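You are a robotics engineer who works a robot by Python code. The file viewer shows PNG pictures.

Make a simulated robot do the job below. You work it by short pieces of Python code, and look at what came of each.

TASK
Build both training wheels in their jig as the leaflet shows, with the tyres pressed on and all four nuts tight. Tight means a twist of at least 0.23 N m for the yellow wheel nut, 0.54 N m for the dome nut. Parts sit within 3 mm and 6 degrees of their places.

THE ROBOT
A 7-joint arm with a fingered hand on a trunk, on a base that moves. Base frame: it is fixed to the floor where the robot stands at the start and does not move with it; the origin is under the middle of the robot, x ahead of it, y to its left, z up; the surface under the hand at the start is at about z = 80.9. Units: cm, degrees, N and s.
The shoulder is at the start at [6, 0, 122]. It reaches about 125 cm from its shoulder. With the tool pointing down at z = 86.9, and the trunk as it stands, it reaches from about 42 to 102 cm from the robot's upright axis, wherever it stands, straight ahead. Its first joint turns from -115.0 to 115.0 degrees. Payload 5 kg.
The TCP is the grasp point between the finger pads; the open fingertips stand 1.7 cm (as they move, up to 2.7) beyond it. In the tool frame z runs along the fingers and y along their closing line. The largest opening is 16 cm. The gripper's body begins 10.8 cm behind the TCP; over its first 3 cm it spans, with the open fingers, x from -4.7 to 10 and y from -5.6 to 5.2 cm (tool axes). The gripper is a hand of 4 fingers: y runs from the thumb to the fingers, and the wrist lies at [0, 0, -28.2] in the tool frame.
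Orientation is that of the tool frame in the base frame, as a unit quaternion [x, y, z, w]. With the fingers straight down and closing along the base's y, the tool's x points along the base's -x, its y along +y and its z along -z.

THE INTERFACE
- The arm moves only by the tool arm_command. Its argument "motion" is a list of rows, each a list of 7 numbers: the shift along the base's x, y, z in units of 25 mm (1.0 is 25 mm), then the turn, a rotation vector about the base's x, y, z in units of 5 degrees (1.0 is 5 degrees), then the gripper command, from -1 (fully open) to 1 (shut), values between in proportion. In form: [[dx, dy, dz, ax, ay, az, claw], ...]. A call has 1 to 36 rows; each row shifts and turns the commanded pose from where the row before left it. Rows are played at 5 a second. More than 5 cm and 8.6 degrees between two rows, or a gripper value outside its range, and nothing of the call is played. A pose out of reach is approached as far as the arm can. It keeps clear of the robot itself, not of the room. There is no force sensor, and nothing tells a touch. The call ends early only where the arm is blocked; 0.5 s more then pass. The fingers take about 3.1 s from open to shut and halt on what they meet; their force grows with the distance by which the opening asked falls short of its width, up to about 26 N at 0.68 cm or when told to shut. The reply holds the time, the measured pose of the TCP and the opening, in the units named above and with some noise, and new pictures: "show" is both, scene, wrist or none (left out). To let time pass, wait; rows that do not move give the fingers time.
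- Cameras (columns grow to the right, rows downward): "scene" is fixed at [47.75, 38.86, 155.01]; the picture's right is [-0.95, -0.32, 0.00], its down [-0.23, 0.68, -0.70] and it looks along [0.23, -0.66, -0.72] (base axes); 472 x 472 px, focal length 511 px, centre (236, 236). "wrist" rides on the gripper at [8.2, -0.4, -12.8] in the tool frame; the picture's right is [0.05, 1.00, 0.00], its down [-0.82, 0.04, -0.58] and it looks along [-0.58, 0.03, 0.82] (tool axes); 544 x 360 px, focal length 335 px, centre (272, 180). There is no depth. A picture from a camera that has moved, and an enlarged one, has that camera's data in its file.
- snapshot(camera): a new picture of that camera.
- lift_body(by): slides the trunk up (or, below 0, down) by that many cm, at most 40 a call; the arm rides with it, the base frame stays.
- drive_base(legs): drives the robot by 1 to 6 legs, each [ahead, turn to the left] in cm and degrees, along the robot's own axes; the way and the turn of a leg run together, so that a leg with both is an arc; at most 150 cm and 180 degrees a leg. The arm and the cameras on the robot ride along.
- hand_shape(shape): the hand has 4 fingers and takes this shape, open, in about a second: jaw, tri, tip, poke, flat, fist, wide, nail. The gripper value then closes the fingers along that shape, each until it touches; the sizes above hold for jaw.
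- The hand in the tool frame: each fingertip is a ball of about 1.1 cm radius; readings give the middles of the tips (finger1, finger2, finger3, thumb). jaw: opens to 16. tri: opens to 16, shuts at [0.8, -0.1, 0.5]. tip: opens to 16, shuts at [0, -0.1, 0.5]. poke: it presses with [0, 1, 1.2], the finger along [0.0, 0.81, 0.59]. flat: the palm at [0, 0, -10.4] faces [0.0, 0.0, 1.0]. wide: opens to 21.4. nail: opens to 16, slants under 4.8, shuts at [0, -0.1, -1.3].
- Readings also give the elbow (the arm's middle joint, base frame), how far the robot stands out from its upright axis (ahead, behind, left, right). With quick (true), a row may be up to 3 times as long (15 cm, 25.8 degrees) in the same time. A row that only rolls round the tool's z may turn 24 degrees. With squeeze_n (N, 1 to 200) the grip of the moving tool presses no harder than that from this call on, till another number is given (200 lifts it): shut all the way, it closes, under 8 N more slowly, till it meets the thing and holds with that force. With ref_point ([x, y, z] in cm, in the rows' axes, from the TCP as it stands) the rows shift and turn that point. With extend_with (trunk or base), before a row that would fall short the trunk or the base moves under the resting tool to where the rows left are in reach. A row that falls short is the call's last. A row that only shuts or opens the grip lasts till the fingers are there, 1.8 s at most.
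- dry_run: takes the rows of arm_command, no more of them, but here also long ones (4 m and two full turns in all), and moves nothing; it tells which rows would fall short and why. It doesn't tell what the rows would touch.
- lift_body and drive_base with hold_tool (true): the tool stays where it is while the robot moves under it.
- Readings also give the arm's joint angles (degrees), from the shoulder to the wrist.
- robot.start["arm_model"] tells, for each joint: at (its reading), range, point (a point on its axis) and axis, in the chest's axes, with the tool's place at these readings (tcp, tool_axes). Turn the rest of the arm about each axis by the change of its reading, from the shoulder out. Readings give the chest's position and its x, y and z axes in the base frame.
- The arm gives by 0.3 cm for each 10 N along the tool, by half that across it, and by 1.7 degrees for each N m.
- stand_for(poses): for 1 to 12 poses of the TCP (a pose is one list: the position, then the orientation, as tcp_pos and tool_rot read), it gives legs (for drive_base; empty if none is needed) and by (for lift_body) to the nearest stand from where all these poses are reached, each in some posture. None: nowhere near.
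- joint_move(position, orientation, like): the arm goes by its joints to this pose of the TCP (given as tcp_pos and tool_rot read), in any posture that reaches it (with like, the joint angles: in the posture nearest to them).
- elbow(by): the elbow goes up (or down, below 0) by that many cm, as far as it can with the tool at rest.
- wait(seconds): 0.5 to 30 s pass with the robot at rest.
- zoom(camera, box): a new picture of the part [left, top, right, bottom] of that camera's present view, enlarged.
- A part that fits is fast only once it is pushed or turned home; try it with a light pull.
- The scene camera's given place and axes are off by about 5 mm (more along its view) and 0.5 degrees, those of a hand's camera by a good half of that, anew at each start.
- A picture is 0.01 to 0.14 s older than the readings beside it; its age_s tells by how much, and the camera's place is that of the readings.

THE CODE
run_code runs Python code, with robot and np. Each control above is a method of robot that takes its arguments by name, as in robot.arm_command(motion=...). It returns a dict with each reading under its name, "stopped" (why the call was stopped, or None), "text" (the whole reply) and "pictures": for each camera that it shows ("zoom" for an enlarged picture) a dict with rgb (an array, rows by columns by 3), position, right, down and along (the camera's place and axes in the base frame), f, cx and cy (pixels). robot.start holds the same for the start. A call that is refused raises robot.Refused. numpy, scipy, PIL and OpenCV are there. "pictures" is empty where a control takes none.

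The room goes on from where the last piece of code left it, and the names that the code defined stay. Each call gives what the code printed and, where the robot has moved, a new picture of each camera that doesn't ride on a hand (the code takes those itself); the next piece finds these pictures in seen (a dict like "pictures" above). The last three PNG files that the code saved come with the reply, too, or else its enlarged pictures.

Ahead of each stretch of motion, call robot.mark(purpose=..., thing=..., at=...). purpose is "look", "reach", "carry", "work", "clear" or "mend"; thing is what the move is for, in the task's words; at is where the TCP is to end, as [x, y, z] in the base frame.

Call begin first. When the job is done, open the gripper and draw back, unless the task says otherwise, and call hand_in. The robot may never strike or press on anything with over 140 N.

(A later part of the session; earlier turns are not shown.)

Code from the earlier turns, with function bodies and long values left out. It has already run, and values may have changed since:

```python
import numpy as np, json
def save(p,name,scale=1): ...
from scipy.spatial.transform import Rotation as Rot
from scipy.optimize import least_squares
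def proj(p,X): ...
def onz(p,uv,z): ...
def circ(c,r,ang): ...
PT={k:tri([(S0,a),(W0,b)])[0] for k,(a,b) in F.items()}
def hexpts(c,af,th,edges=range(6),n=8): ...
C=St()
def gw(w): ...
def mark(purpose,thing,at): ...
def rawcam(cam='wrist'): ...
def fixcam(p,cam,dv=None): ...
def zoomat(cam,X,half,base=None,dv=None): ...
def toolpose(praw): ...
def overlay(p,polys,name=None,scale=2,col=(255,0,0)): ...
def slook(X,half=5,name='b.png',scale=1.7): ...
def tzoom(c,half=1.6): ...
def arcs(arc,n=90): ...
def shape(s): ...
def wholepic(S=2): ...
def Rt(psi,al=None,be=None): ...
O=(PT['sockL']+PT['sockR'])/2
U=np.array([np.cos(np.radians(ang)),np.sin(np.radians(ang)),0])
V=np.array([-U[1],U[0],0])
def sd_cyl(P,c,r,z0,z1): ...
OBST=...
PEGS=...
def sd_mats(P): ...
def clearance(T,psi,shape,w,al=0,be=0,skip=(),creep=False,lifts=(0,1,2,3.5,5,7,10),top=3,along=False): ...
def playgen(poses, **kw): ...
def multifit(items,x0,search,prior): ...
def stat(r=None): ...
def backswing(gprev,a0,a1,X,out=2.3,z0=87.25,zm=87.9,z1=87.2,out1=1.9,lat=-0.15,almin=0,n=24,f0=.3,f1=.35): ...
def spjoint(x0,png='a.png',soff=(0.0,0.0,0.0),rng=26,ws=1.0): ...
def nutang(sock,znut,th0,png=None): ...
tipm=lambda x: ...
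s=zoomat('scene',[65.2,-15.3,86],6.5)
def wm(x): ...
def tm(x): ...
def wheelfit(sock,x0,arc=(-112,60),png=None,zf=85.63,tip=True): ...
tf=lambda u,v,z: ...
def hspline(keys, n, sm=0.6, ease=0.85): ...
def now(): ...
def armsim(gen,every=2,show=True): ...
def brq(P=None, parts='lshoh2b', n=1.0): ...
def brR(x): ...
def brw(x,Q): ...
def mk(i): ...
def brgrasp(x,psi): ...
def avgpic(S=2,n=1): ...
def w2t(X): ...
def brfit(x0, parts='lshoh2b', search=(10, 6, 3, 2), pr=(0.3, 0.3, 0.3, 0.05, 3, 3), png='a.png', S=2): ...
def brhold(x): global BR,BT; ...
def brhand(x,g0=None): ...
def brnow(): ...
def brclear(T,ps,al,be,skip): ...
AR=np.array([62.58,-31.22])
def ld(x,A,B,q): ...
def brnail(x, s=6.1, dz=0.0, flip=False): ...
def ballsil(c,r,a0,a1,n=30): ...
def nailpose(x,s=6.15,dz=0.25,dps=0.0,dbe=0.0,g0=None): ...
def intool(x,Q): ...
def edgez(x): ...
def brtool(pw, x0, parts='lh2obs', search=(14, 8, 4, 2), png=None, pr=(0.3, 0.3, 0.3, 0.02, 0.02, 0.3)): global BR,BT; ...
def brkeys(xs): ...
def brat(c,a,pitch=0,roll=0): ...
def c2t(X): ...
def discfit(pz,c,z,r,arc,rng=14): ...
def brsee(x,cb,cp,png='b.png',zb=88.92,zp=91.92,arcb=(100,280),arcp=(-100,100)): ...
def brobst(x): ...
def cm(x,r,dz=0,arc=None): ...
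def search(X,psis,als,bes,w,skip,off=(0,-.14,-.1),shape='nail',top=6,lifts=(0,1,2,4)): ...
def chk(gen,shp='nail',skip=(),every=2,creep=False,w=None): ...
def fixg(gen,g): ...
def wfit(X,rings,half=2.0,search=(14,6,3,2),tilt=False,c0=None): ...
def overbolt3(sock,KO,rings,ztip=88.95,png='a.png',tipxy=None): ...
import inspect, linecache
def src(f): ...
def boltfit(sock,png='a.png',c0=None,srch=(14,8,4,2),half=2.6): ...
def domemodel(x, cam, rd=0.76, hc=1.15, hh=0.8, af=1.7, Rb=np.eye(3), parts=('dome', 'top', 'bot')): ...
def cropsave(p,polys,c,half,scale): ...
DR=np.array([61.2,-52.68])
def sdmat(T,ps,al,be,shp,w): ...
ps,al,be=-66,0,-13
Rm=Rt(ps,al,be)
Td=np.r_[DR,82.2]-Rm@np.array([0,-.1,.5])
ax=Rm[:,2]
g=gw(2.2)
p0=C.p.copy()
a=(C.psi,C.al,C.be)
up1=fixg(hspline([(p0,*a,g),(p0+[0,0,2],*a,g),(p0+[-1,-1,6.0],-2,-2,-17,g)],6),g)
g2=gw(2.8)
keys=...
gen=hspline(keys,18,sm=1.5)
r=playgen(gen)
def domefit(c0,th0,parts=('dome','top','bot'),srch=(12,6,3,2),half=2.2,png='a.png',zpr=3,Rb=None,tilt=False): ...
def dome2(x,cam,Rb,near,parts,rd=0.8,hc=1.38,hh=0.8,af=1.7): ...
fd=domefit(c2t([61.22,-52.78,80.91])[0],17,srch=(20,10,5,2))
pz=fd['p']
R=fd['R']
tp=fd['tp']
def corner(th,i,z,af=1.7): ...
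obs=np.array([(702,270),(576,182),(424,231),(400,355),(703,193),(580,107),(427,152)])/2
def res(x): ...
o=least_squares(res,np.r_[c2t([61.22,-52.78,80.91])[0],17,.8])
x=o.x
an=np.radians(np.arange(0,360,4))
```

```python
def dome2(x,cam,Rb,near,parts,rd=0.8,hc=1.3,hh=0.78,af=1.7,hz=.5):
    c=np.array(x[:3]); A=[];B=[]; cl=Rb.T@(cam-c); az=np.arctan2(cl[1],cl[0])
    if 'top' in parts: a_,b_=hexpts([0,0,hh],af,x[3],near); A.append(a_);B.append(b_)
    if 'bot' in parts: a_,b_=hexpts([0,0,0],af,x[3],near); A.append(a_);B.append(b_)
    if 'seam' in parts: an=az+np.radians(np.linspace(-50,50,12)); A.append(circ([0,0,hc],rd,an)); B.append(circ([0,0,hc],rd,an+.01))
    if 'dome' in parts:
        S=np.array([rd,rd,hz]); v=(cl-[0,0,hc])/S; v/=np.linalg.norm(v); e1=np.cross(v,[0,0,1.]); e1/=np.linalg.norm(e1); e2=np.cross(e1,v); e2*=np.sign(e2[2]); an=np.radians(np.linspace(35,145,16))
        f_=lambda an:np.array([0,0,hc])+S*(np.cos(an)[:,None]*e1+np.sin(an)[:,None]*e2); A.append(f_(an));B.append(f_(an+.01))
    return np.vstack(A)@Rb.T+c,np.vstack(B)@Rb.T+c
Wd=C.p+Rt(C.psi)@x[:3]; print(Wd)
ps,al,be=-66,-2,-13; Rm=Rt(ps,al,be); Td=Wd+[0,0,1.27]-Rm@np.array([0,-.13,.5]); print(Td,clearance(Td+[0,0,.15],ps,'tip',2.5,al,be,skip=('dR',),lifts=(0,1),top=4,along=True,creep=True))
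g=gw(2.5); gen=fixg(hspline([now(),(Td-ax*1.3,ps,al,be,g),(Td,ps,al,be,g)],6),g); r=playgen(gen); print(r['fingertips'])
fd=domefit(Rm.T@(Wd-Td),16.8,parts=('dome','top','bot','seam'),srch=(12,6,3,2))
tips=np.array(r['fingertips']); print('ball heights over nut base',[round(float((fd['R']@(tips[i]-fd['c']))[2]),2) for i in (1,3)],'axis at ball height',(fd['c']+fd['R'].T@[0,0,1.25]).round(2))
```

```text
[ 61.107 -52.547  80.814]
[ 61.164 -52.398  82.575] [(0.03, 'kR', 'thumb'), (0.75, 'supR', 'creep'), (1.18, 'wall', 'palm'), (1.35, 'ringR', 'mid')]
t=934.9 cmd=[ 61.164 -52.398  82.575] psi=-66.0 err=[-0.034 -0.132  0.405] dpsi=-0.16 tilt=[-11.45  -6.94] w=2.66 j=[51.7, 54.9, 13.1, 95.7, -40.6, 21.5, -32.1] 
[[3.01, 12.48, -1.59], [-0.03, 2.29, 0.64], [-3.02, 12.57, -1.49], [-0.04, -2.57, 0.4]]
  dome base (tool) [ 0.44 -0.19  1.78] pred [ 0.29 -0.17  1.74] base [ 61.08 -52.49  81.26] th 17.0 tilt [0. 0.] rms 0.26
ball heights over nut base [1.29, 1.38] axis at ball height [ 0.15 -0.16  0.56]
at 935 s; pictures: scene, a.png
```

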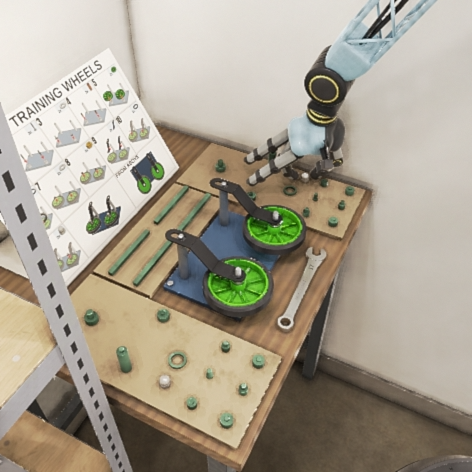

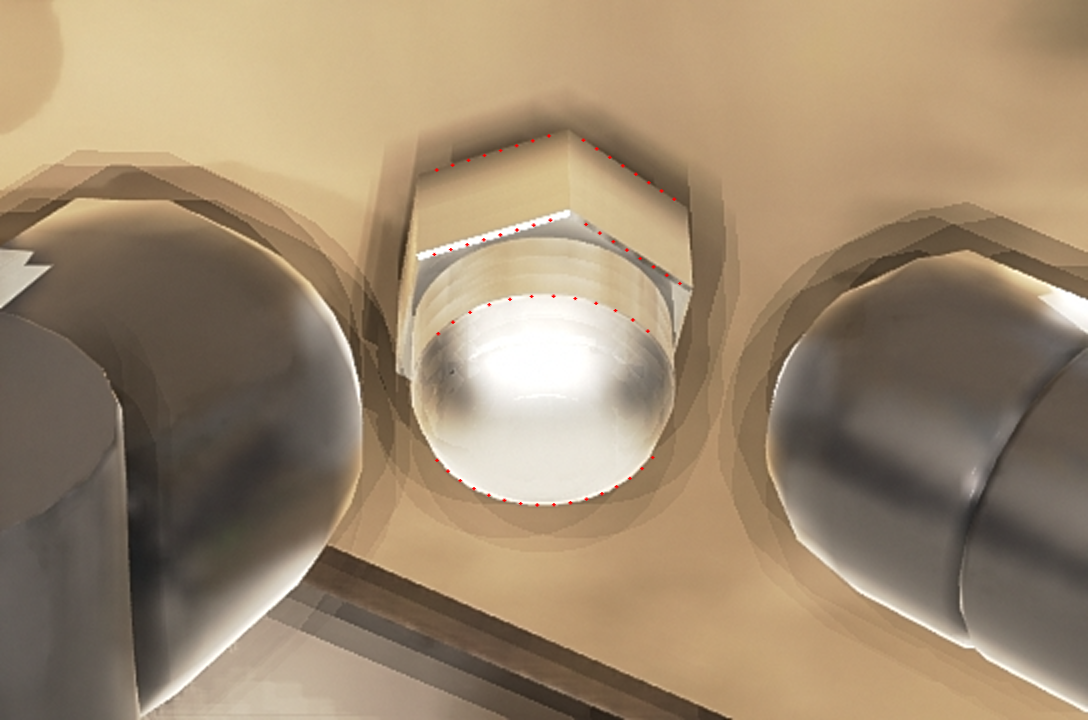

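```python
a=(C.psi,C.al,C.be); T=C.p+Rt(C.psi,0,0)@np.array([0.2,-0.05,0])
r=playgen([(T,*a,C.g),(T,*a,1.0),(T,*a,1.0)],squeeze_n=6); print(r['fingertips'])
fd=domefit(fd['c']-[.2,0,0],17,parts=('dome','top','bot','seam'),srch=(12,6,3,2),tilt=True)
tips=np.array(r['fingertips']); print('ball heights over nut base',[round(float((fd['Rb'].T@(tips[i]-fd['c']))[2]),2) for i in (1,3)],'axis at ball height',(fd['c']+fd['Rb']@[0,0,1.25]).round(2))
```

```text
t=936.8 cmd=[ 61.037 -52.236  82.575] psi=-66.0 err=[ 0.043 -0.194  0.395] dpsi=-0.16 tilt=[-11.39  -6.85] w=1.4 j=[51.6, 54.7, 12.9, 96.1, -40.7, 21.2, -32.0] 
[[3.04, 10.81, -0.36], [-0.04, 1.6, 0.47], [-2.97, 10.92, -0.16], [-0.06, -1.99, 0.36]]
  dome base (tool) [ 0.34 -0.19  1.78] pred [ 0.24 -0.19  1.78] base [ 60.94 -52.5   81.09] th 15.9 tilt [0.1 0.2] rms 0.18
ball heights over nut base [1.42, 1.42] axis at ball height [ 0.05 -0.15  0.57]
at 937 s; pictures: scene, a.png
```

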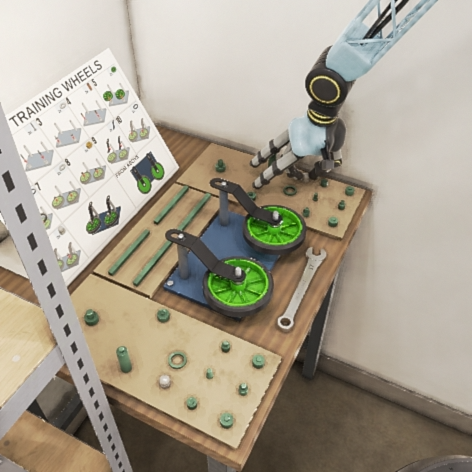

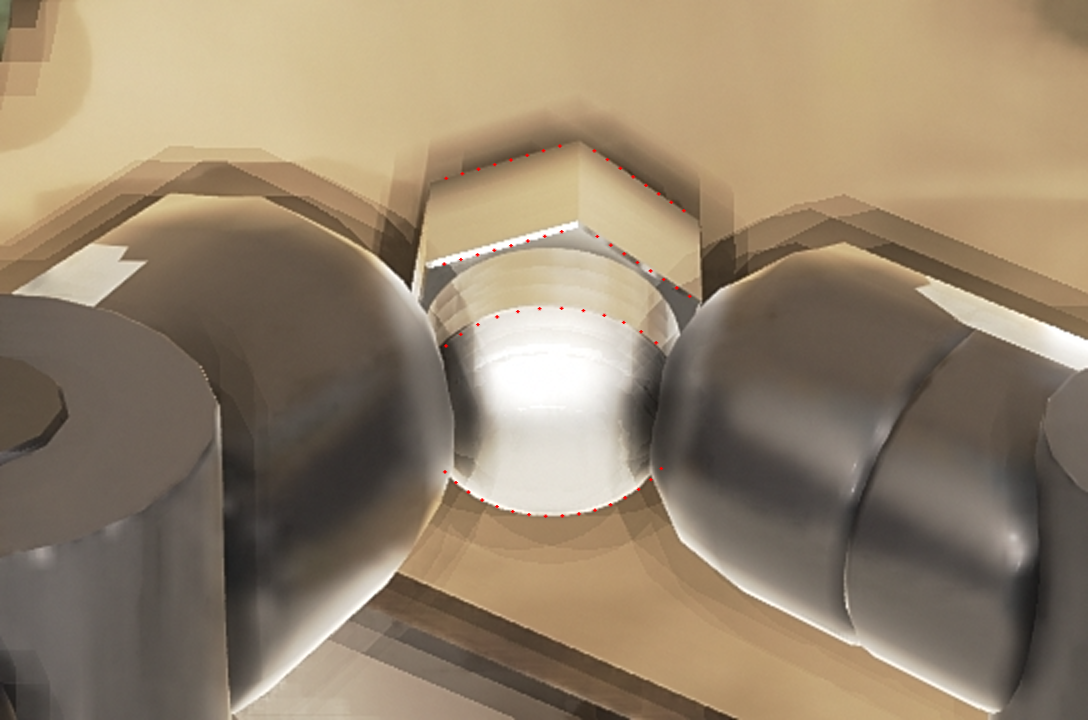

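```python
DO=fd['c'].copy(); DRb=fd['Rb'].copy(); p0=C.p.copy(); zt=Rt(C.psi)[:,2]
ps,al,be=-6,-2,-13; Tb=np.r_[AR,89.75]-Rt(ps,al,be)@DO
keys=[(p0,*a,1),(p0-zt*5,*a,1),(np.array([59.8,-46,93.5]),-48,al,be,1),(Tb+[-1.5,-4,3.0],ps-8,al,be,1),(Tb+[0,0,1.5],ps,al,be,1),(Tb,ps,al,be,1)]
gen=fixg(hspline(keys,24,sm=1.2),1.0); chk(gen,'tip',creep=True,w=1.4,skip=('dR',),every=2)
mark('carry','dome nut',Tb-[0,0,1.5]); r=playgen(gen[:5]); print(r['fingertips'])
fd=domefit(DO,16,parts=('dome','top','bot','seam'),srch=(12,6,3,2),tilt=True,zpr=.5)
```

```text
max step 1.8 cm 5.5 deg | min gap 20.1 min elbow z 147 end j [ 62.  46.  38. 114. -51.  23. -73.] min|j6| 22
[ 60.9 -52.1  83.4] -66 -2 -13 [ 52.  54.  14.  96. -40.  22. -33.] 20.4 [(0.5, 'kR', 'thumb'), (1.02, 'supR', 'creep')]
[ 60.7 -51.7  85.2] -66 -2 -13 [ 53.  52.  15.  98. -40.  23. -33.] 20.7 [(1.47, 'supR', 'creep'), (1.64, 'kR', 'thumb')]
[ 60.4 -51.   87.4] -65 -2 -13 [ 54.  50.  16.  99. -40.  24. -34.] 21.1 [(2.39, 'wall', 'palm'), (2.68, 'supR', 'creep')]
[ 60.2 -49.2  89.8] -59 -2 -13 [ 56.  47.  19. 102. -40.  24. -39.] 21.4 [(3.78, 'wall', 'palm'), (4.92, 'wheelR', 'creep')]
[ 59.9 -47.   92.3] -51 -2 -13 [ 59.  45.  23. 105. -41.  25. -45.] 21.5 [(3.66, 'bkR', 'idle'), (5.04, 'wheelR', 'creep')]
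[ 60.  -44.   93.7] -42 -2 -13 [ 61.  43.  28. 108. -43.  25. -53.] 21.3 [(3.85, 'wheelR', 'creep'), (4.39, 'bkR', 'idle')]
[ 60.4 -40.5  94. ] -31 -2 -13 [ 63.  43.  32. 111. -44.  24. -60.] 21.0 [(3.27, 'wheelR', 'creep'), (3.42, 'bkR', 'creep')]
[ 60.8 -37.2  94.4] -21 -2 -13 [ 65.  43.  36. 113. -46.  25. -67.] 20.4 [(4.8, 'wheelR', 'mid'), (4.95, 'bkR', 'creep')]
[ 61.4 -34.3  94.2] -13 -2 -13 [ 65.  43.  39. 114. -47.  25. -72.] 20.1 [(3.54, 'wheelR', 'mid'), (5.18, 'bkR', 'mid')]
[ 62.1 -32.2  93.4] -8 -2 -13 [ 64.  44.  39. 114. -49.  25. -74.] 20.2 [(2.67, 'wheelR', 'mid'), (4.35, 'bkR', 'mid')]
[ 62.5 -31.3  92.3] -6 -2 -13 [ 63.  45.  39. 115. -50.  24. -74.] 20.3 [(1.7, 'wheelR', 'thumb'), (3.2, 'bkR', 'thumb')]
[ 62.5 -31.1  91.6] -6 -2 -13 [ 62.  46.  38. 114. -51.  23. -73.] 20.3 [(0.94, 'wheelR', 'thumb'), (2.45, 'bkR', 'thumb')]
t=938.3 cmd=[ 60.573 -51.459  86.264] psi=-65.8 err=[-0.013 -0.171  0.226] dpsi=0.09 tilt=[-11.07  -7.07] w=1.25 j=[53.4, 51.0, 15.3, 98.6, -40.2, 23.0, -33.0] 
[[3.04, 11.03, -0.28], [-0.02, 1.56, 0.61], [-3.0, 10.89, -0.35], [-0.06, -1.99, 0.36]]
  dome base (tool) [ 0.33 -0.23  1.88] pred [ 0.34 -0.19  1.78] base [ 60.51 -51.56  84.55] th 20.0 tilt [ 4.1 -0.6] rms 0.26
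at 938 s; pictures: scene, a.png
```

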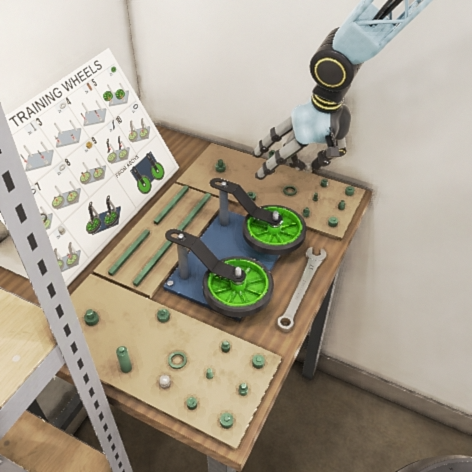

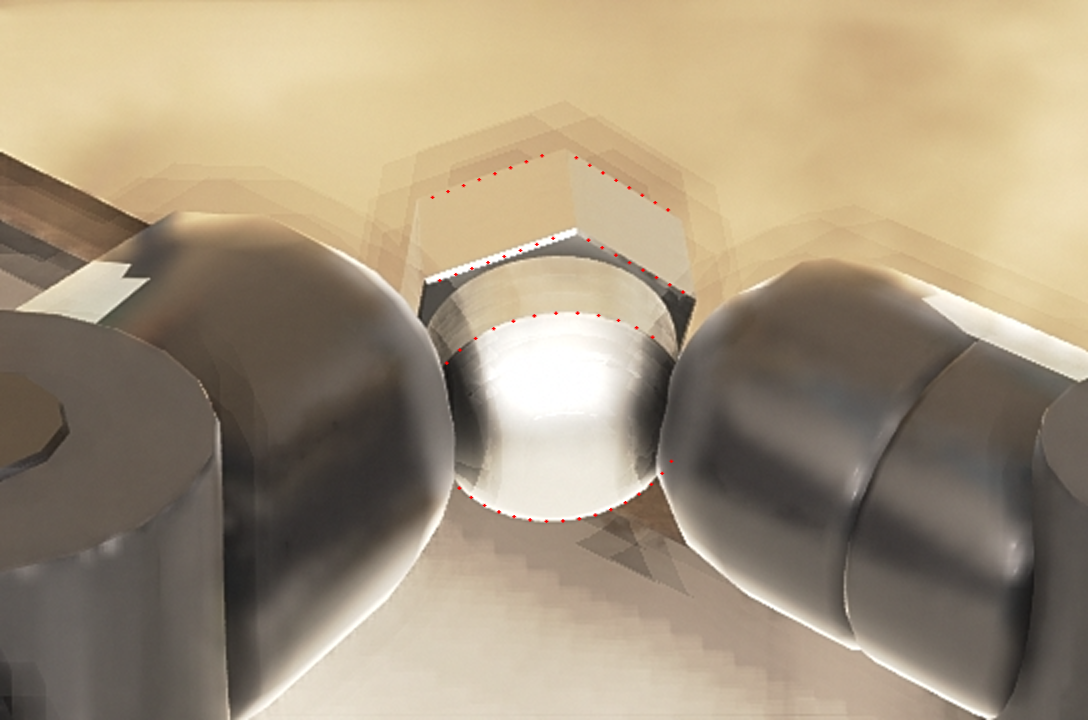

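```python
import time
for k in range(3):
    time.sleep(0.8); s=robot.snapshot(camera='wrist'); print(s['t'],s.get('width'),s.get('fingertips'))
    f2=domefit(fd['c'],20,parts=('dome','top','bot','seam'),srch=(6,3,2),tilt=True,zpr=.5)
```

```text
Traceback (most recent call last):
  File "code544", line 3, in <module>
    time.sleep(0.8); s=robot.snapshot(camera='wrist'); print(s['t'],s.get('width'),s.get('fingertips'))
                                                             ~^^^^^
KeyError: 't'
at 938 s; pictures: none, as the robot has not moved
```

```python
print(s['text'][:300])
for k in range(3):
    f2=domefit(fd['c'],20,parts=('dome','top','bot','seam'),srch=(6,3,2),tilt=True,zpr=.5)
```

```text
taken
  dome base (tool) [ 0.35 -0.24  1.85] pred [ 0.33 -0.23  1.88] base [ 60.48 -51.55  84.58] th 17.9 tilt [ 5.  -0.5] rms 0.17
  dome base (tool) [ 0.36 -0.26  1.85] pred [ 0.33 -0.23  1.88] base [ 60.46 -51.54  84.58] th 16.9 tilt [6.1 0.1] rms 0.18
  dome base (tool) [ 0.35 -0.25  1.85] pred [ 0.33 -0.23  1.88] base [ 60.47 -51.55  84.58] th 17.1 tilt [ 6. -0.] rms 0.18
at 938 s; pictures: a.png
```

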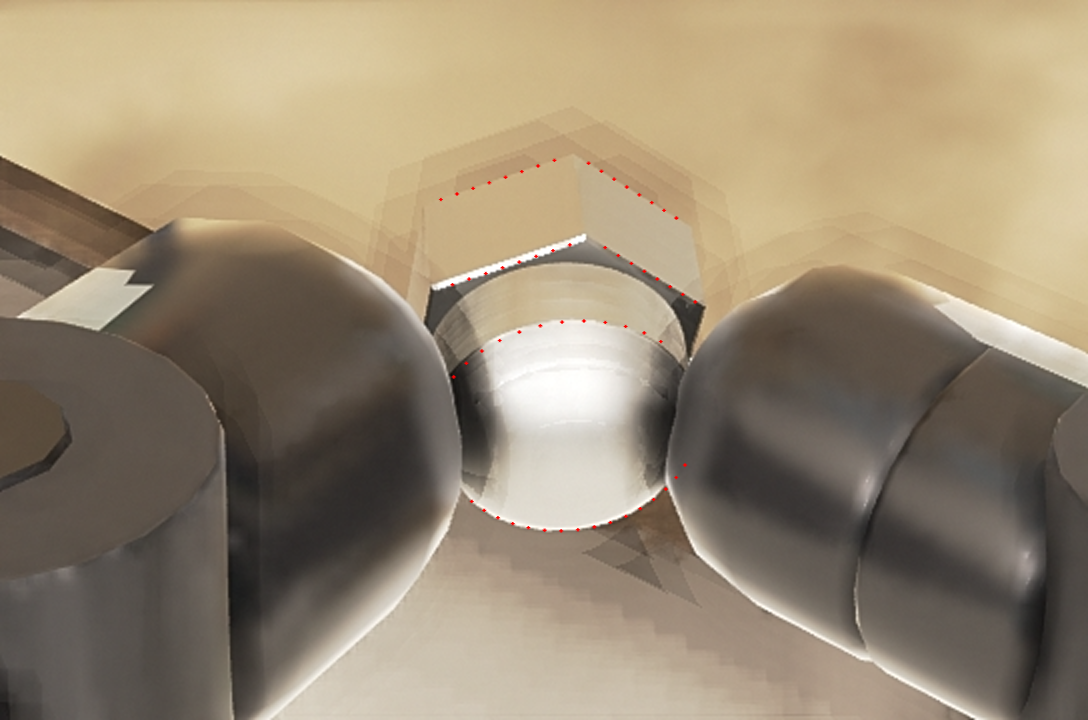

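```python
DO=f2['c'].copy(); nz=f2['Rb'][:,2].copy()
def levelfor(ps,nz,x0=(0,-13)): return least_squares(lambda v:(Rt(ps,*v)@nz)[:2],x0).x
al,be=levelfor(ps,nz); print(al,be); Tb=np.r_[AR,89.75]-Rt(ps,al,be)@DO
keys=[now(),(np.array([59.8,-46,93.5]),-48,-5,be,1),(Tb+[-1.5,-4,3.0],ps-8,al,be,1),(Tb+[0,0,1.5],ps,al,be,1),(Tb,ps,al,be,1)]
gen=fixg(hspline(keys,20,sm=1.2),1.0); chk(gen,'tip',creep=True,w=1.4,skip=('dR',),every=3)
r=playgen(gen); stat(); print(r['fingertips'])
base=rawcam(); tp,R=toolpose(base)
fd=domefit(DO,17+60,parts=('dome','top','bot','seam'),srch=(12,6,3,2),tilt=True,zpr=.5,png='b.png')
xb,tip,R=boltfit('sockR',c0=R.T@(np.r_[62.75,-31.3,87.5]-tp),srch=(12,8,4,2)); print('tip - nut',R@(tip-fd['c']))
```

```text
-7.844766538016456 -13.225335658202075
  max step 1.8 cm 5.8 deg | min gap 15.4 min elbow z 150 end j [ 70.  51.  46. 113. -47.  27. -80.] min|j6| 23
[ 60.4 -50.3  87.8] -62 -3 -13 [ 55.  49.  18. 100. -41.  23. -36.] 20.7 [(2.84, 'wall', 'palm'), (3.89, 'supR', 'creep')]
[ 60.1 -47.9  91. ] -54 -4 -13 [ 60.  46.  23. 104. -41.  23. -44.] 20.3 [(3.87, 'bkR', 'idle'), (4.55, 'wall', 'palm')]
[ 60.  -43.9  93.7] -42 -6 -13 [ 66.  44.  32. 108. -42.  24. -56.] 19.1 [(4.28, 'wheelR', 'creep'), (5.07, 'bkR', 'creep')]
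[ 60.6 -38.5  94.3] -24 -7 -13 [ 71.  46.  41. 111. -43.  26. -70.] 16.9 [(4.84, 'wheelR', 'creep'), (5.01, 'bkR', 'creep')]
[ 61.5 -33.8  94.1] -11 -8 -13 [ 73.  48.  47. 112. -45.  28. -79.] 15.6 [(3.58, 'wheelR', 'mid'), (5.26, 'bkR', 'mid')]
[ 62.4 -31.5  92.5] -6 -8 -13 [ 70.  50.  46. 113. -47.  28. -81.] 15.5 [(1.73, 'wheelR', 'thumb'), (3.2, 'bkR', 'thumb')]
t=942.8 cmd=[ 62.499 -31.215  91.649] psi=-6.0 err=[ 0.031 -0.165  0.111] dpsi=0.22 tilt=[  6.23 -13.95] w=0.0 j=[69.8, 50.4, 45.5, 112.7, -47.4, 27.2, -80.4] 
  elbow [23.02, -36.94, 151.74] wall gap 15.4 chest [0.1, 0.12, 122.09] out [67.6, 31.0, 35.0, 45.4]
[[2.97, 10.47, -0.06], [0.02, 0.68, 0.51], [-3.03, 10.68, -0.15], [-0.01, -1.13, 0.38]]
  dome base (tool) [ 1.18 -0.24  0.21] pred [ 0.35 -0.25  1.85] base [ 61.39 -31.3   91.24] th 80.5 tilt [-2.7 -5. ] rms 0.42
  bracket hole (tool) [ 0.82 -0.58  4.1 ] base [ 62.65 -31.27  87.53] rms 0.42
tip - nut [ 1.259  0.034 -2.161]
at 943 s; pictures: scene, b.png, a.png
```

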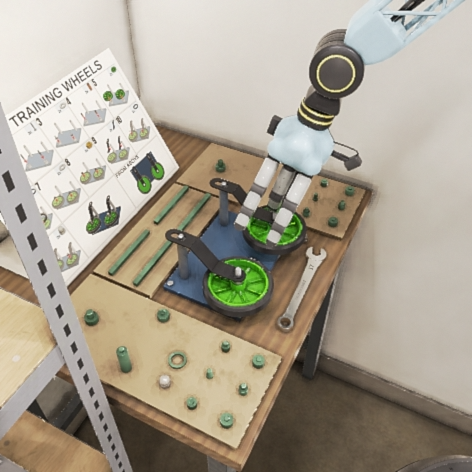

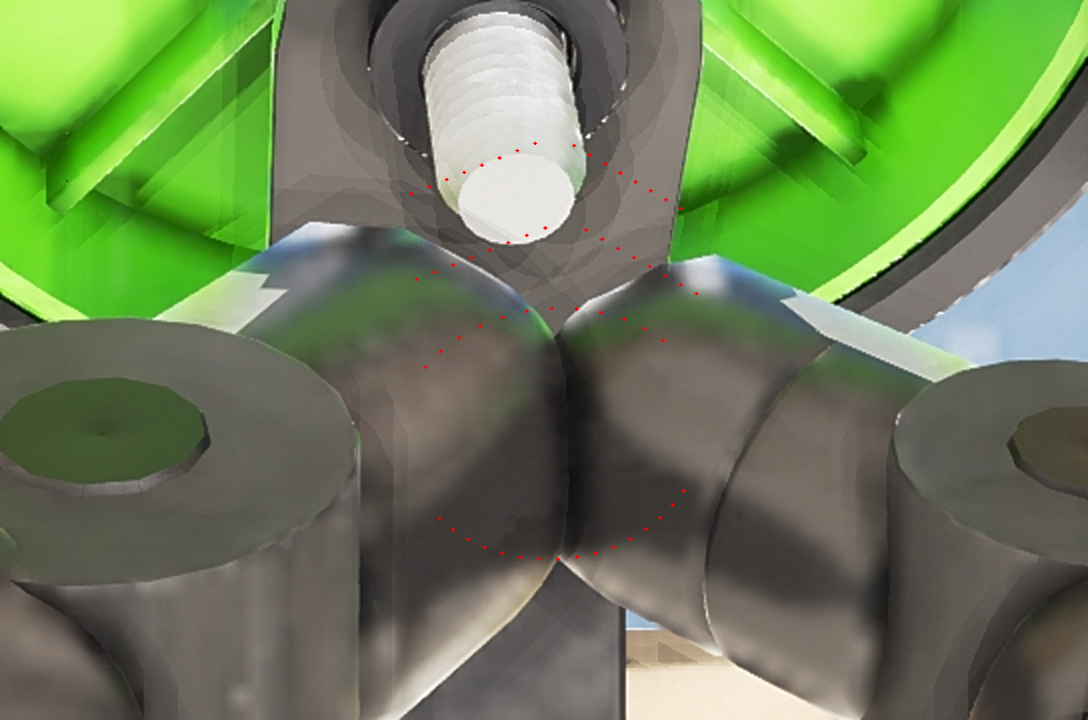

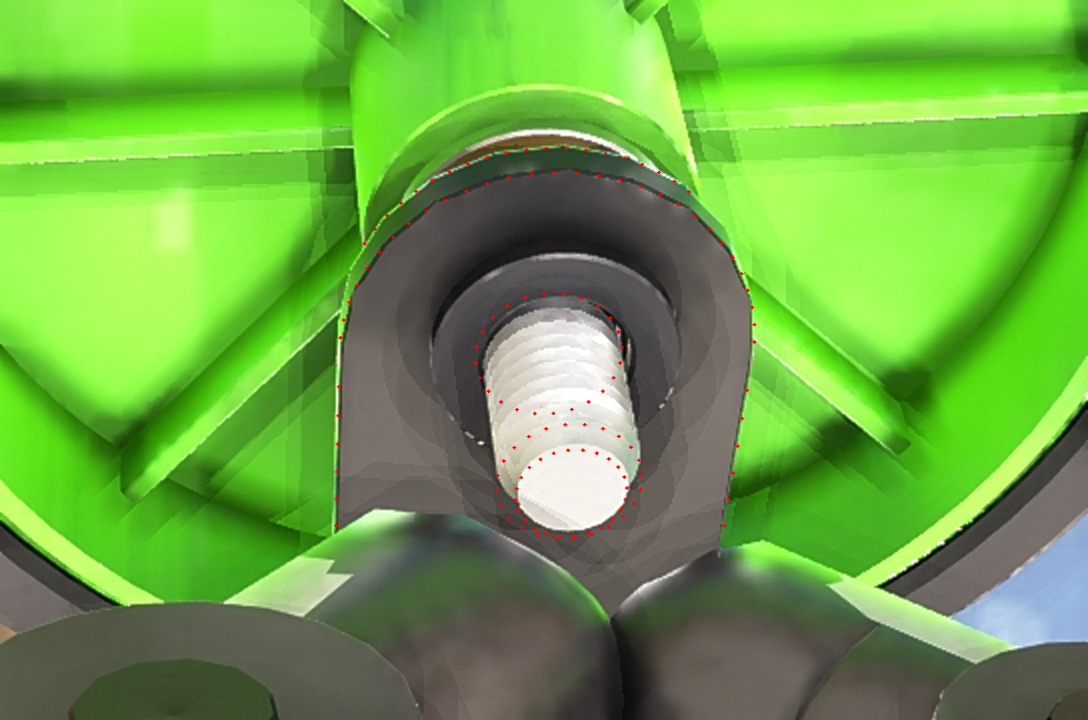

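```python
slook([60,-45,81],12,'a.png',2.2); pw=wholepic(2); save(pw,'b.png'); slook([62,-25,81],26,'c.png',2.2)
```

```text
at 943 s; pictures: a.png, b.png, c.png
```

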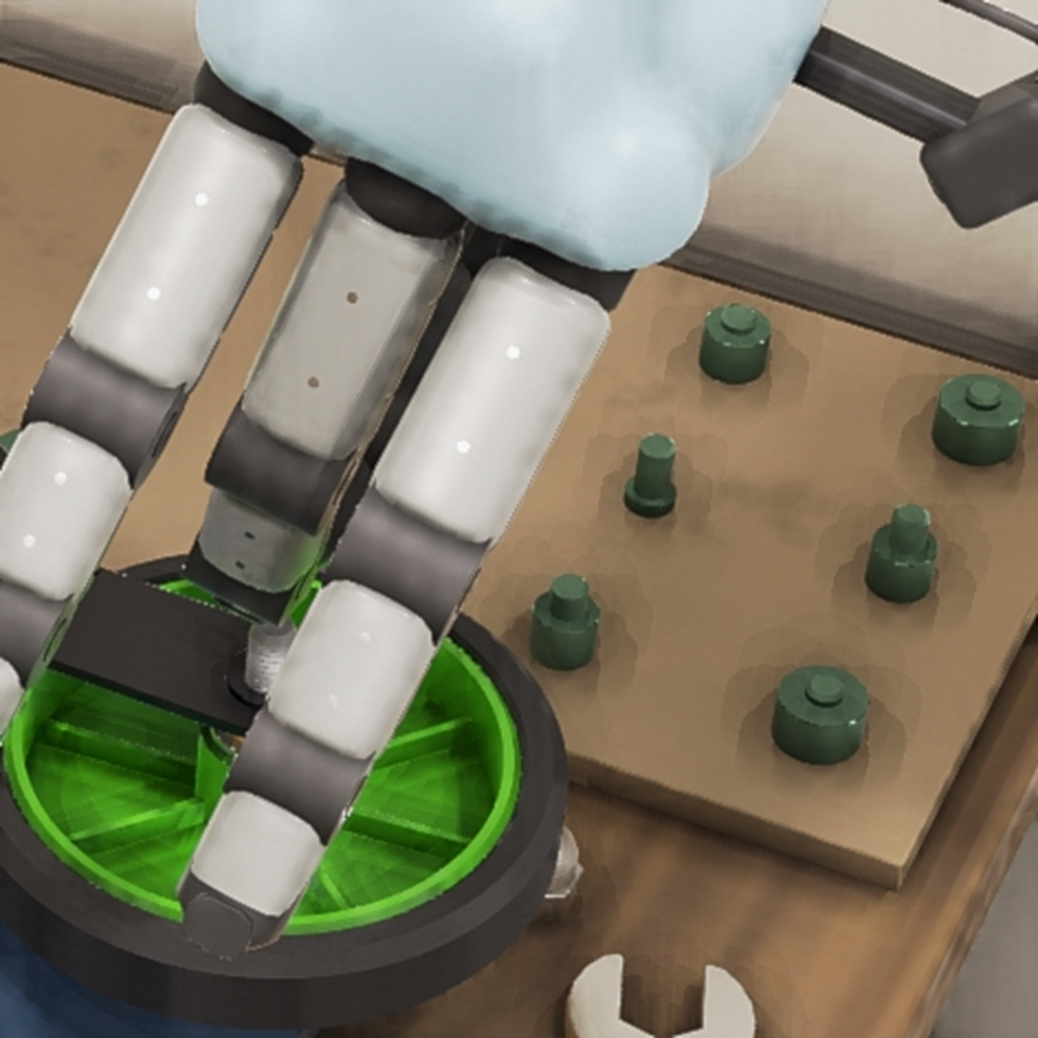

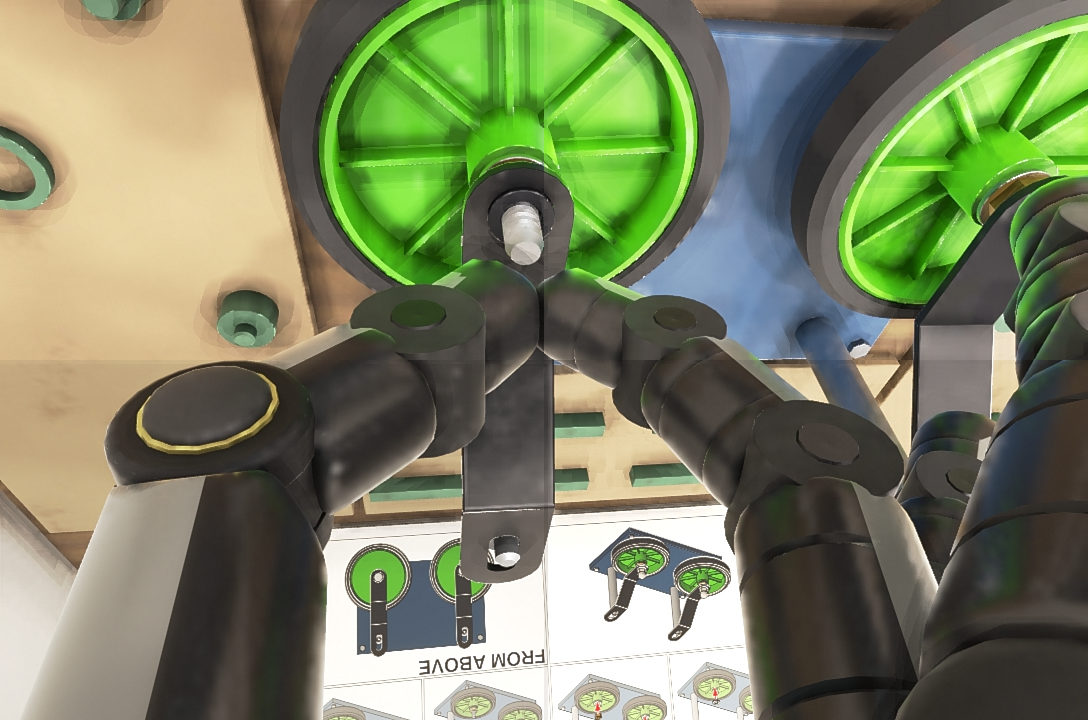

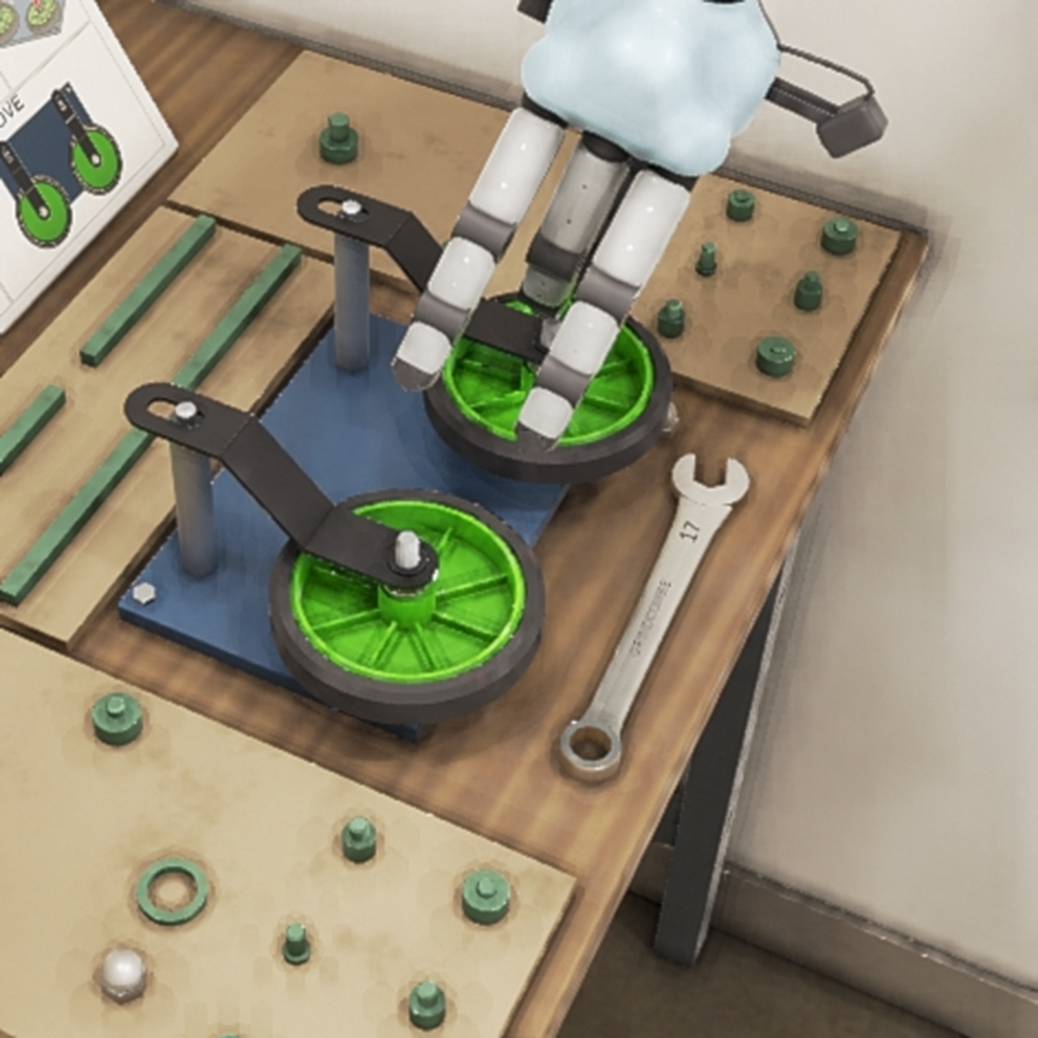

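```python
s=zoomat('scene',[60,-45,81],12); print(onz(s,np.array([545,880])/2.2,80.5))
W=np.ravel(onz(s,np.array([545,880])/2.2,80.5)); s2=slook(W,2,'a.png',2.2)
print((W[:2]-O[:2])@U[:2],(W[:2]-O[:2])@V[:2], np.linalg.norm(W[:2]-PT['sockR'][:2]))
base=rawcam(); b=fixcam(base,'wrist',None); print(proj(b,W))
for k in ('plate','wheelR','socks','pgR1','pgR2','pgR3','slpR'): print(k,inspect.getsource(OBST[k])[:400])
```

```text
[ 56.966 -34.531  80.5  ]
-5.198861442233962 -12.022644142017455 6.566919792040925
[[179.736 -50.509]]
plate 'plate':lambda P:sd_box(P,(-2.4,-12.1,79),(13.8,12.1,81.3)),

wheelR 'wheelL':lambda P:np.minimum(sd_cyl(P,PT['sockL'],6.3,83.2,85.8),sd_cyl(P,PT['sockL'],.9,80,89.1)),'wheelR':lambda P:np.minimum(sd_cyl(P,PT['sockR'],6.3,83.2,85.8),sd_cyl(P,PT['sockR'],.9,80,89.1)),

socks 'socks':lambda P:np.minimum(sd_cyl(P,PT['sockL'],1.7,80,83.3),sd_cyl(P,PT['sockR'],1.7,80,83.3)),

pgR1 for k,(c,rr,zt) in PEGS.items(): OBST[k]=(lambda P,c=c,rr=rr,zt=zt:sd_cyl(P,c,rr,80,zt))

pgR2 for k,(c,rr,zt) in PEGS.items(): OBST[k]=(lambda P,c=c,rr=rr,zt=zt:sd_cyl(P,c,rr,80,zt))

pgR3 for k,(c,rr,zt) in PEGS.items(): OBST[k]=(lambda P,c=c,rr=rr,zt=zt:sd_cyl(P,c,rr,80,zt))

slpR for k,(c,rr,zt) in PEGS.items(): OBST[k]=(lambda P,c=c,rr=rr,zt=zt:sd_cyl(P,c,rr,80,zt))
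at 943 s; pictures: a.png
```

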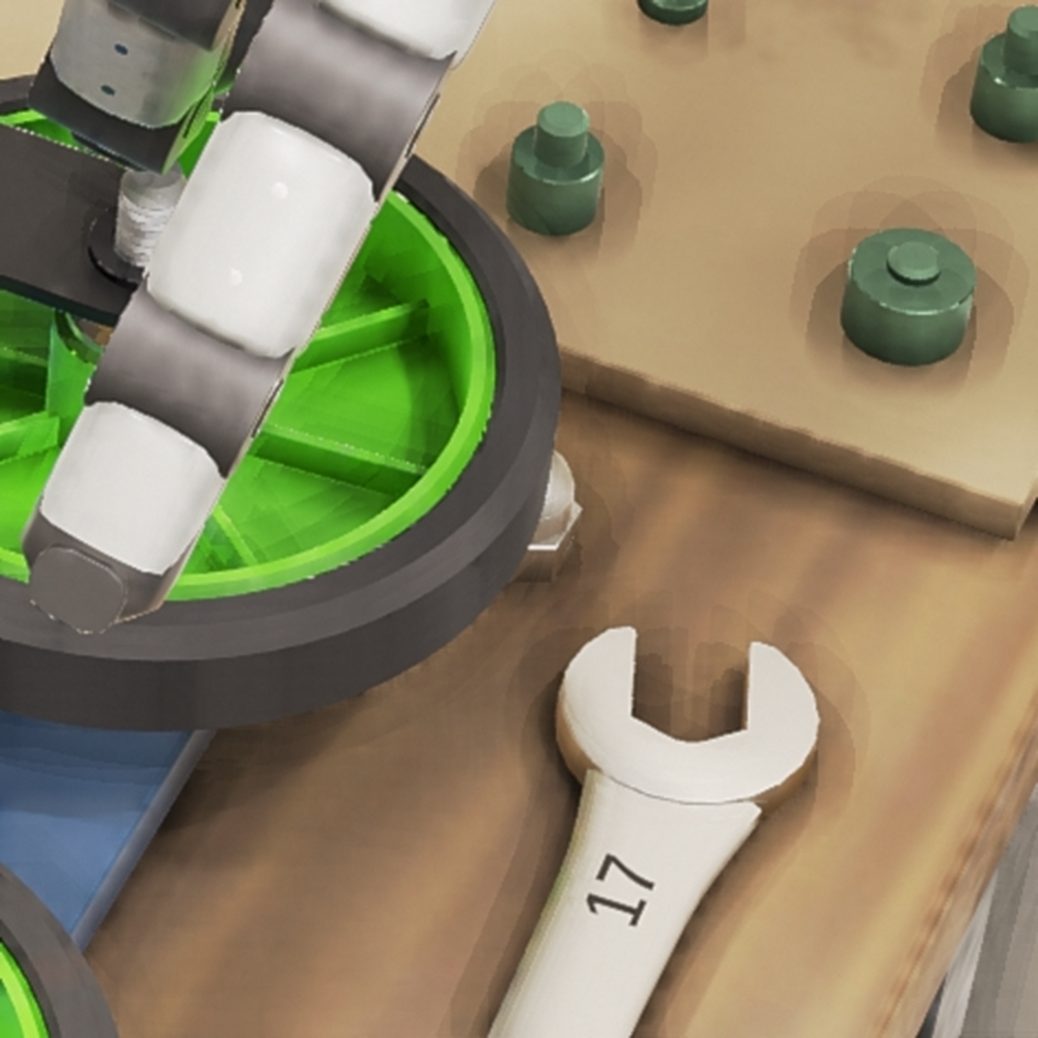

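```python
obs=np.array([(581,511),(556,548),(553,580)])/2.2
def res(x):
    P=np.array([corner(x[2],1,.78),corner(x[2],0,.78),corner(x[2],0,0)])+[x[0],x[1],80.1]; return (proj(s2,P)-obs).ravel()
for th in (60,90,120):
    o=least_squares(res,[57,-34.5,th]); print(o.x.round(2),np.abs(o.fun).max().round(2))
DN=o.x.copy(); print('r',np.linalg.norm(DN[:2]-PT['sockR'][:2]),'dir',np.degrees(np.arctan2(*(DN[:2]-PT['sockR'][:2])[::-1])),'uv',(DN[:2]-O[:2])@U[:2],(DN[:2]-O[:2])@V[:2])
overlay(s2,[dome2(np.r_[DN[:2],80.1,DN[2]],s2['position'],np.eye(3),range(6),('dome','top','bot','seam'))[0]],'a.png',2.2)
last=None
for t,p,ps_,g_,tcp,rot,w_ in C.log:
    if g_>0.95 and 150<t<460 and (last is None or abs(w_-last)>0.04): print(t,p.round(1),round(ps_),w_); last=w_
print(PEGS); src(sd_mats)
```

```text
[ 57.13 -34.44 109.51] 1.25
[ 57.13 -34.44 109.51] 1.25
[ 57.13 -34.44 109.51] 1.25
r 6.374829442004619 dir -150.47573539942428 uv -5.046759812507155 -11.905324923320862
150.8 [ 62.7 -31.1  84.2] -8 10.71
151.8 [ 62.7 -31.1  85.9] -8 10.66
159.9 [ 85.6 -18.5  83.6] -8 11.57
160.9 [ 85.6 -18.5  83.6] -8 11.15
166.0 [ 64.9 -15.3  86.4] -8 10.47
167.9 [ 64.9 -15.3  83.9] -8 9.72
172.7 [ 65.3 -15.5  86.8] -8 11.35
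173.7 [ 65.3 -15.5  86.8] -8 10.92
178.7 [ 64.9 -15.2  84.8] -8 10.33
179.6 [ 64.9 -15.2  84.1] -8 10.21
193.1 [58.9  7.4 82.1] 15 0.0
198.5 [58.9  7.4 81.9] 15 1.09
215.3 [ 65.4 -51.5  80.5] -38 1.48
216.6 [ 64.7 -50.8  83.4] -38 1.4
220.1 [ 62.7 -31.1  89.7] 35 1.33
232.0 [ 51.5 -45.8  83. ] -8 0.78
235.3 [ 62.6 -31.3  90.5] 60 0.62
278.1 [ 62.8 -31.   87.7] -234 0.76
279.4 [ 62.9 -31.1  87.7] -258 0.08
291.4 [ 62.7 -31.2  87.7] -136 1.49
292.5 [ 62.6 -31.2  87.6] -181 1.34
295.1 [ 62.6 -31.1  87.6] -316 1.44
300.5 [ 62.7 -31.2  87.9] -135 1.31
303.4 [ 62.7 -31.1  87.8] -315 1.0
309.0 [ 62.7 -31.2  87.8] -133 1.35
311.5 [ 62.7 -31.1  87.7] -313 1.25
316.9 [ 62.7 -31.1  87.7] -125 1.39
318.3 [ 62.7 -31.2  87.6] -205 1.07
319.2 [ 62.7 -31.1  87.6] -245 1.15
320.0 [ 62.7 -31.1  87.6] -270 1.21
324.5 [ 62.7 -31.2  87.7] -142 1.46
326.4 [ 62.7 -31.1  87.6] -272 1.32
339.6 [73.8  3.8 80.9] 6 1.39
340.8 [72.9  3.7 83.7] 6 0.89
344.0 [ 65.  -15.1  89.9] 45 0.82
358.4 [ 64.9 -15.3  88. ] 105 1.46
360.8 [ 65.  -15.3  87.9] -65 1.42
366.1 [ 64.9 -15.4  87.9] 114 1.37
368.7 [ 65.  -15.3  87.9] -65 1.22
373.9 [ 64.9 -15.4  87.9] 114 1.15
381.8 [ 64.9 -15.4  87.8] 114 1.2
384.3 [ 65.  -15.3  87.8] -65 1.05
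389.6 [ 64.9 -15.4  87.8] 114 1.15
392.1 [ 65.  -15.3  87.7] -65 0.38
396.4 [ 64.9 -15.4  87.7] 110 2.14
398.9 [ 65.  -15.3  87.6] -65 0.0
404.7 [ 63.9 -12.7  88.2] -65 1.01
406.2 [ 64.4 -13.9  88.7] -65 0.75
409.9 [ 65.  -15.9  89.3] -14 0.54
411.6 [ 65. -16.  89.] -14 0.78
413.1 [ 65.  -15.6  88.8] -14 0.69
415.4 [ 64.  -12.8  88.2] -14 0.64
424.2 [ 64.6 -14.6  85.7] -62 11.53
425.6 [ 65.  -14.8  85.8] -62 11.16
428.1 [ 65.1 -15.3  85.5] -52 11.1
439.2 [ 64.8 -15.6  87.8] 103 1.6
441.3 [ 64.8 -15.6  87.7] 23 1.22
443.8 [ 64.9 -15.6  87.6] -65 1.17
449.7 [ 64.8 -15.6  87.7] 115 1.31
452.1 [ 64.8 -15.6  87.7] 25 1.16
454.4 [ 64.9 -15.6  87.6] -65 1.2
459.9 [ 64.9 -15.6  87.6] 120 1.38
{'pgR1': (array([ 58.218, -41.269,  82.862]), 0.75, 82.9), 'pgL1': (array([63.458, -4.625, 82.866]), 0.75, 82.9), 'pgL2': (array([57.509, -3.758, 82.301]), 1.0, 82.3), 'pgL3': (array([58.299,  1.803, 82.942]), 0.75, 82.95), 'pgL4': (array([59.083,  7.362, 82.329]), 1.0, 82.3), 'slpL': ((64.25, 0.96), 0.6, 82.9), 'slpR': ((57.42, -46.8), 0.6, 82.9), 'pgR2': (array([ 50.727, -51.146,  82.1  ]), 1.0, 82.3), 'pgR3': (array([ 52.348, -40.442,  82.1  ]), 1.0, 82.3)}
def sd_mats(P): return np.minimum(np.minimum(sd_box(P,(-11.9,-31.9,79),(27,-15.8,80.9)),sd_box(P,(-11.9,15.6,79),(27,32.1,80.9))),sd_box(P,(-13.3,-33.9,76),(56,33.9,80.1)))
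at 943 s; pictures: a.png
```

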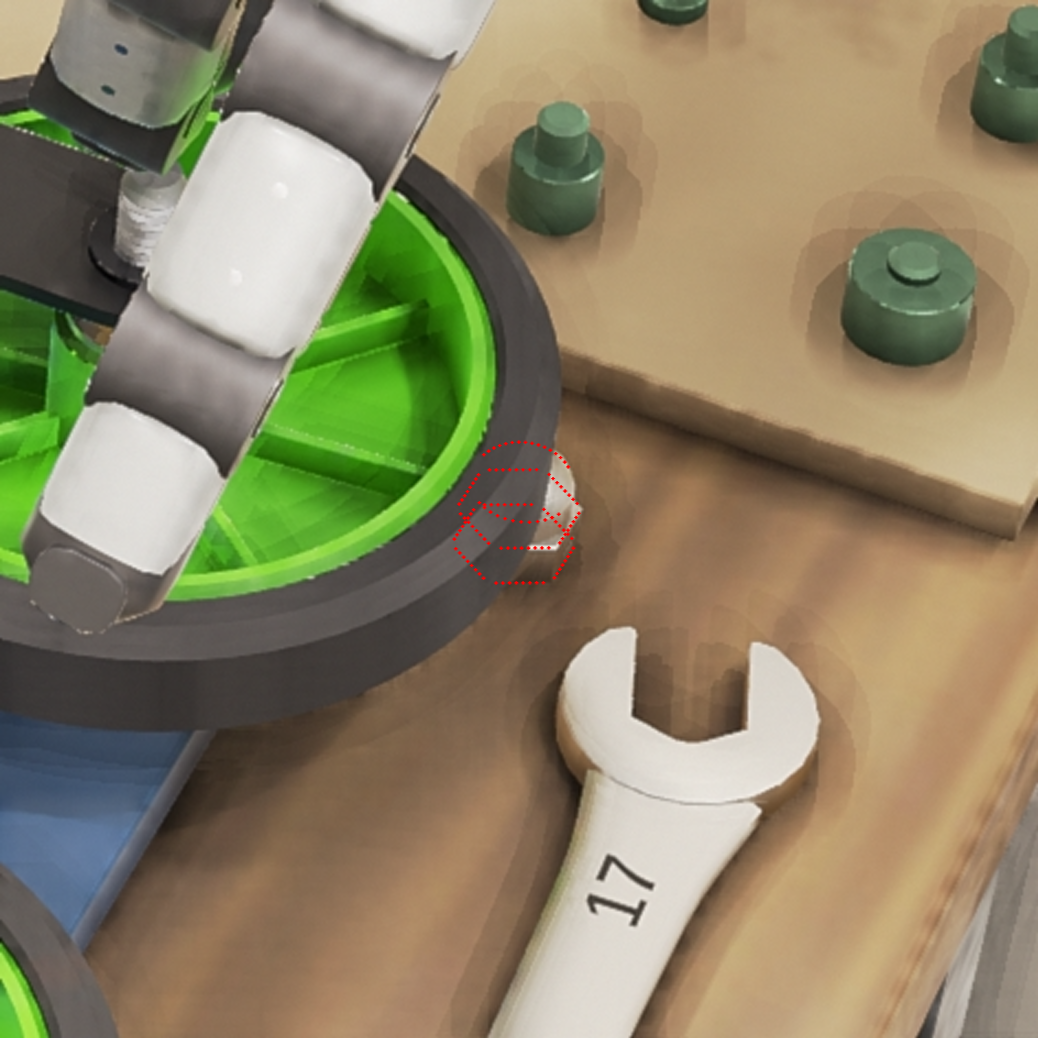

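```python
OBST['dR']=lambda P:sd_cyl(P,DN[:2],.95,80,81.9)
sj=np.ravel(onz(s2,np.array([690,712])/2.2,80.8)); sj2=np.ravel(onz(s2,np.array([558,712])/2.2,80.8)); print('spanner jaw',sj,np.linalg.norm(sj2-sj))
OBST['spjaw']=lambda P,c=sj:sd_cyl(P,c,1.9,80,80.9)
for ps in (5,12,20,28):
    for be in (-10,-16,-22,-28):
        T=np.r_[DN[:2],81.25]-Rt(ps,0,be)@np.array([0,-.15,.5]); print(ps,be,clearance(T,ps,'tip',2.5,0,be,skip=('dR',),lifts=(0,1,2,3,5),top=4,along=True,creep=False),'| shut',clearance(T,ps,'tip',1.4,0,be,skip=('dR',),lifts=(0,1,2,3,5),top=2,along=True,creep=True))
```

```text
spanner jaw [ 53.705 -31.16   80.8  ] 1.9982923883035444
5 -10 [(-1.22, 'wheelR', 'mid'), (0.3, 'spjaw', 'mid'), (0.74, 'pgR1', 'thumb'), (1.45, 'mat', 'idle')] | shut [(-1.28, 'wheelR', 'mid'), (0.45, 'spjaw', 'mid')]
5 -16 [(-1.01, 'wheelR', 'mid'), (0.27, 'spjaw', 'mid'), (0.8, 'pgR1', 'thumb'), (1.1, 'mat', 'idle')] | shut [(-1.06, 'wheelR', 'mid'), (0.42, 'spjaw', 'mid')]
5 -22 [(-0.82, 'wheelR', 'mid'), (0.24, 'spjaw', 'mid'), (0.73, 'mat', 'idle'), (0.87, 'pgR1', 'thumb')] | shut [(-0.85, 'wheelR', 'mid'), (0.36, 'spjaw', 'mid')]
5 -28 [(-0.62, 'wheelR', 'mid'), (0.21, 'spjaw', 'mid'), (0.36, 'mat', 'idle'), (0.95, 'pgR1', 'thumb')] | shut [(-0.65, 'wheelR', 'mid'), (0.29, 'spjaw', 'mid')]
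12 -10 [(-0.95, 'wheelR', 'mid'), (0.02, 'spjaw', 'mid'), (0.6, 'pgR1', 'thumb'), (1.45, 'mat', 'idle')] | shut [(-0.97, 'wheelR', 'mid'), (0.24, 'spjaw', 'mid')]
12 -16 [(-0.75, 'wheelR', 'mid'), (-0.01, 'spjaw', 'mid'), (0.59, 'pgR1', 'thumb'), (1.1, 'mat', 'idle')] | shut [(-0.77, 'wheelR', 'mid'), (0.21, 'spjaw', 'mid')]
12 -22 [(-0.55, 'wheelR', 'mid'), (-0.04, 'spjaw', 'mid'), (0.59, 'pgR1', 'thumb'), (0.73, 'mat', 'idle')] | shut [(-0.57, 'wheelR', 'mid'), (0.17, 'spjaw', 'mid')]
12 -28 [(-0.35, 'wheelR', 'mid'), (-0.07, 'spjaw', 'mid'), (0.36, 'mat', 'idle'), (0.61, 'pgR1', 'thumb')] | shut [(-0.38, 'wheelR', 'mid'), (0.1, 'spjaw', 'mid')]
20 -10 [(-0.62, 'wheelR', 'mid'), (-0.23, 'spjaw', 'mid'), (0.61, 'pgR1', 'thumb'), (1.21, 'plate', 'thumb')] | shut [(-0.72, 'wheelR', 'mid'), (0.03, 'spjaw', 'mid')]
20 -16 [(-0.43, 'wheelR', 'mid'), (-0.26, 'spjaw', 'mid'), (0.51, 'pgR1', 'thumb'), (1.2, 'mat', 'idle')] | shut [(-0.52, 'wheelR', 'mid'), (0.0, 'spjaw', 'mid')]
20 -22 [(-0.28, 'spjaw', 'mid'), (-0.23, 'wheelR', 'mid'), (0.41, 'pgR1', 'thumb'), (0.89, 'mat', 'idle')] | shut [(-0.32, 'wheelR', 'mid'), (-0.02, 'spjaw', 'mid')]
20 -28 [(-0.31, 'spjaw', 'mid'), (-0.04, 'wheelR', 'mid'), (0.33, 'pgR1', 'thumb'), (0.57, 'mat', 'idle')] | shut [(-0.12, 'wheelR', 'mid'), (-0.05, 'spjaw', 'mid')]
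28 -10 [(-0.42, 'spjaw', 'mid'), (-0.35, 'wheelR', 'thumb'), (0.83, 'pgR1', 'thumb'), (0.9, 'plate', 'thumb')] | shut [(-0.52, 'wheelR', 'thumb'), (-0.13, 'spjaw', 'mid')]
28 -16 [(-0.42, 'spjaw', 'mid'), (-0.15, 'wheelR', 'thumb'), (0.64, 'pgR1', 'thumb'), (0.91, 'plate', 'thumb')] | shut [(-0.32, 'wheelR', 'thumb'), (-0.15, 'spjaw', 'mid')]
28 -22 [(-0.42, 'spjaw', 'mid'), (0.05, 'wheelR', 'thumb'), (0.46, 'pgR1', 'thumb'), (0.91, 'plate', 'thumb')] | shut [(-0.17, 'spjaw', 'mid'), (-0.12, 'wheelR', 'thumb')]
28 -28 [(-0.44, 'spjaw', 'mid'), (0.18, 'wheelR', 'thumb'), (0.28, 'pgR1', 'thumb'), (0.92, 'plate', 'thumb')] | shut [(-0.19, 'spjaw', 'mid'), (0.04, 'wheelR', 'thumb')]
at 943 s; pictures: none, as the robot has not moved
```

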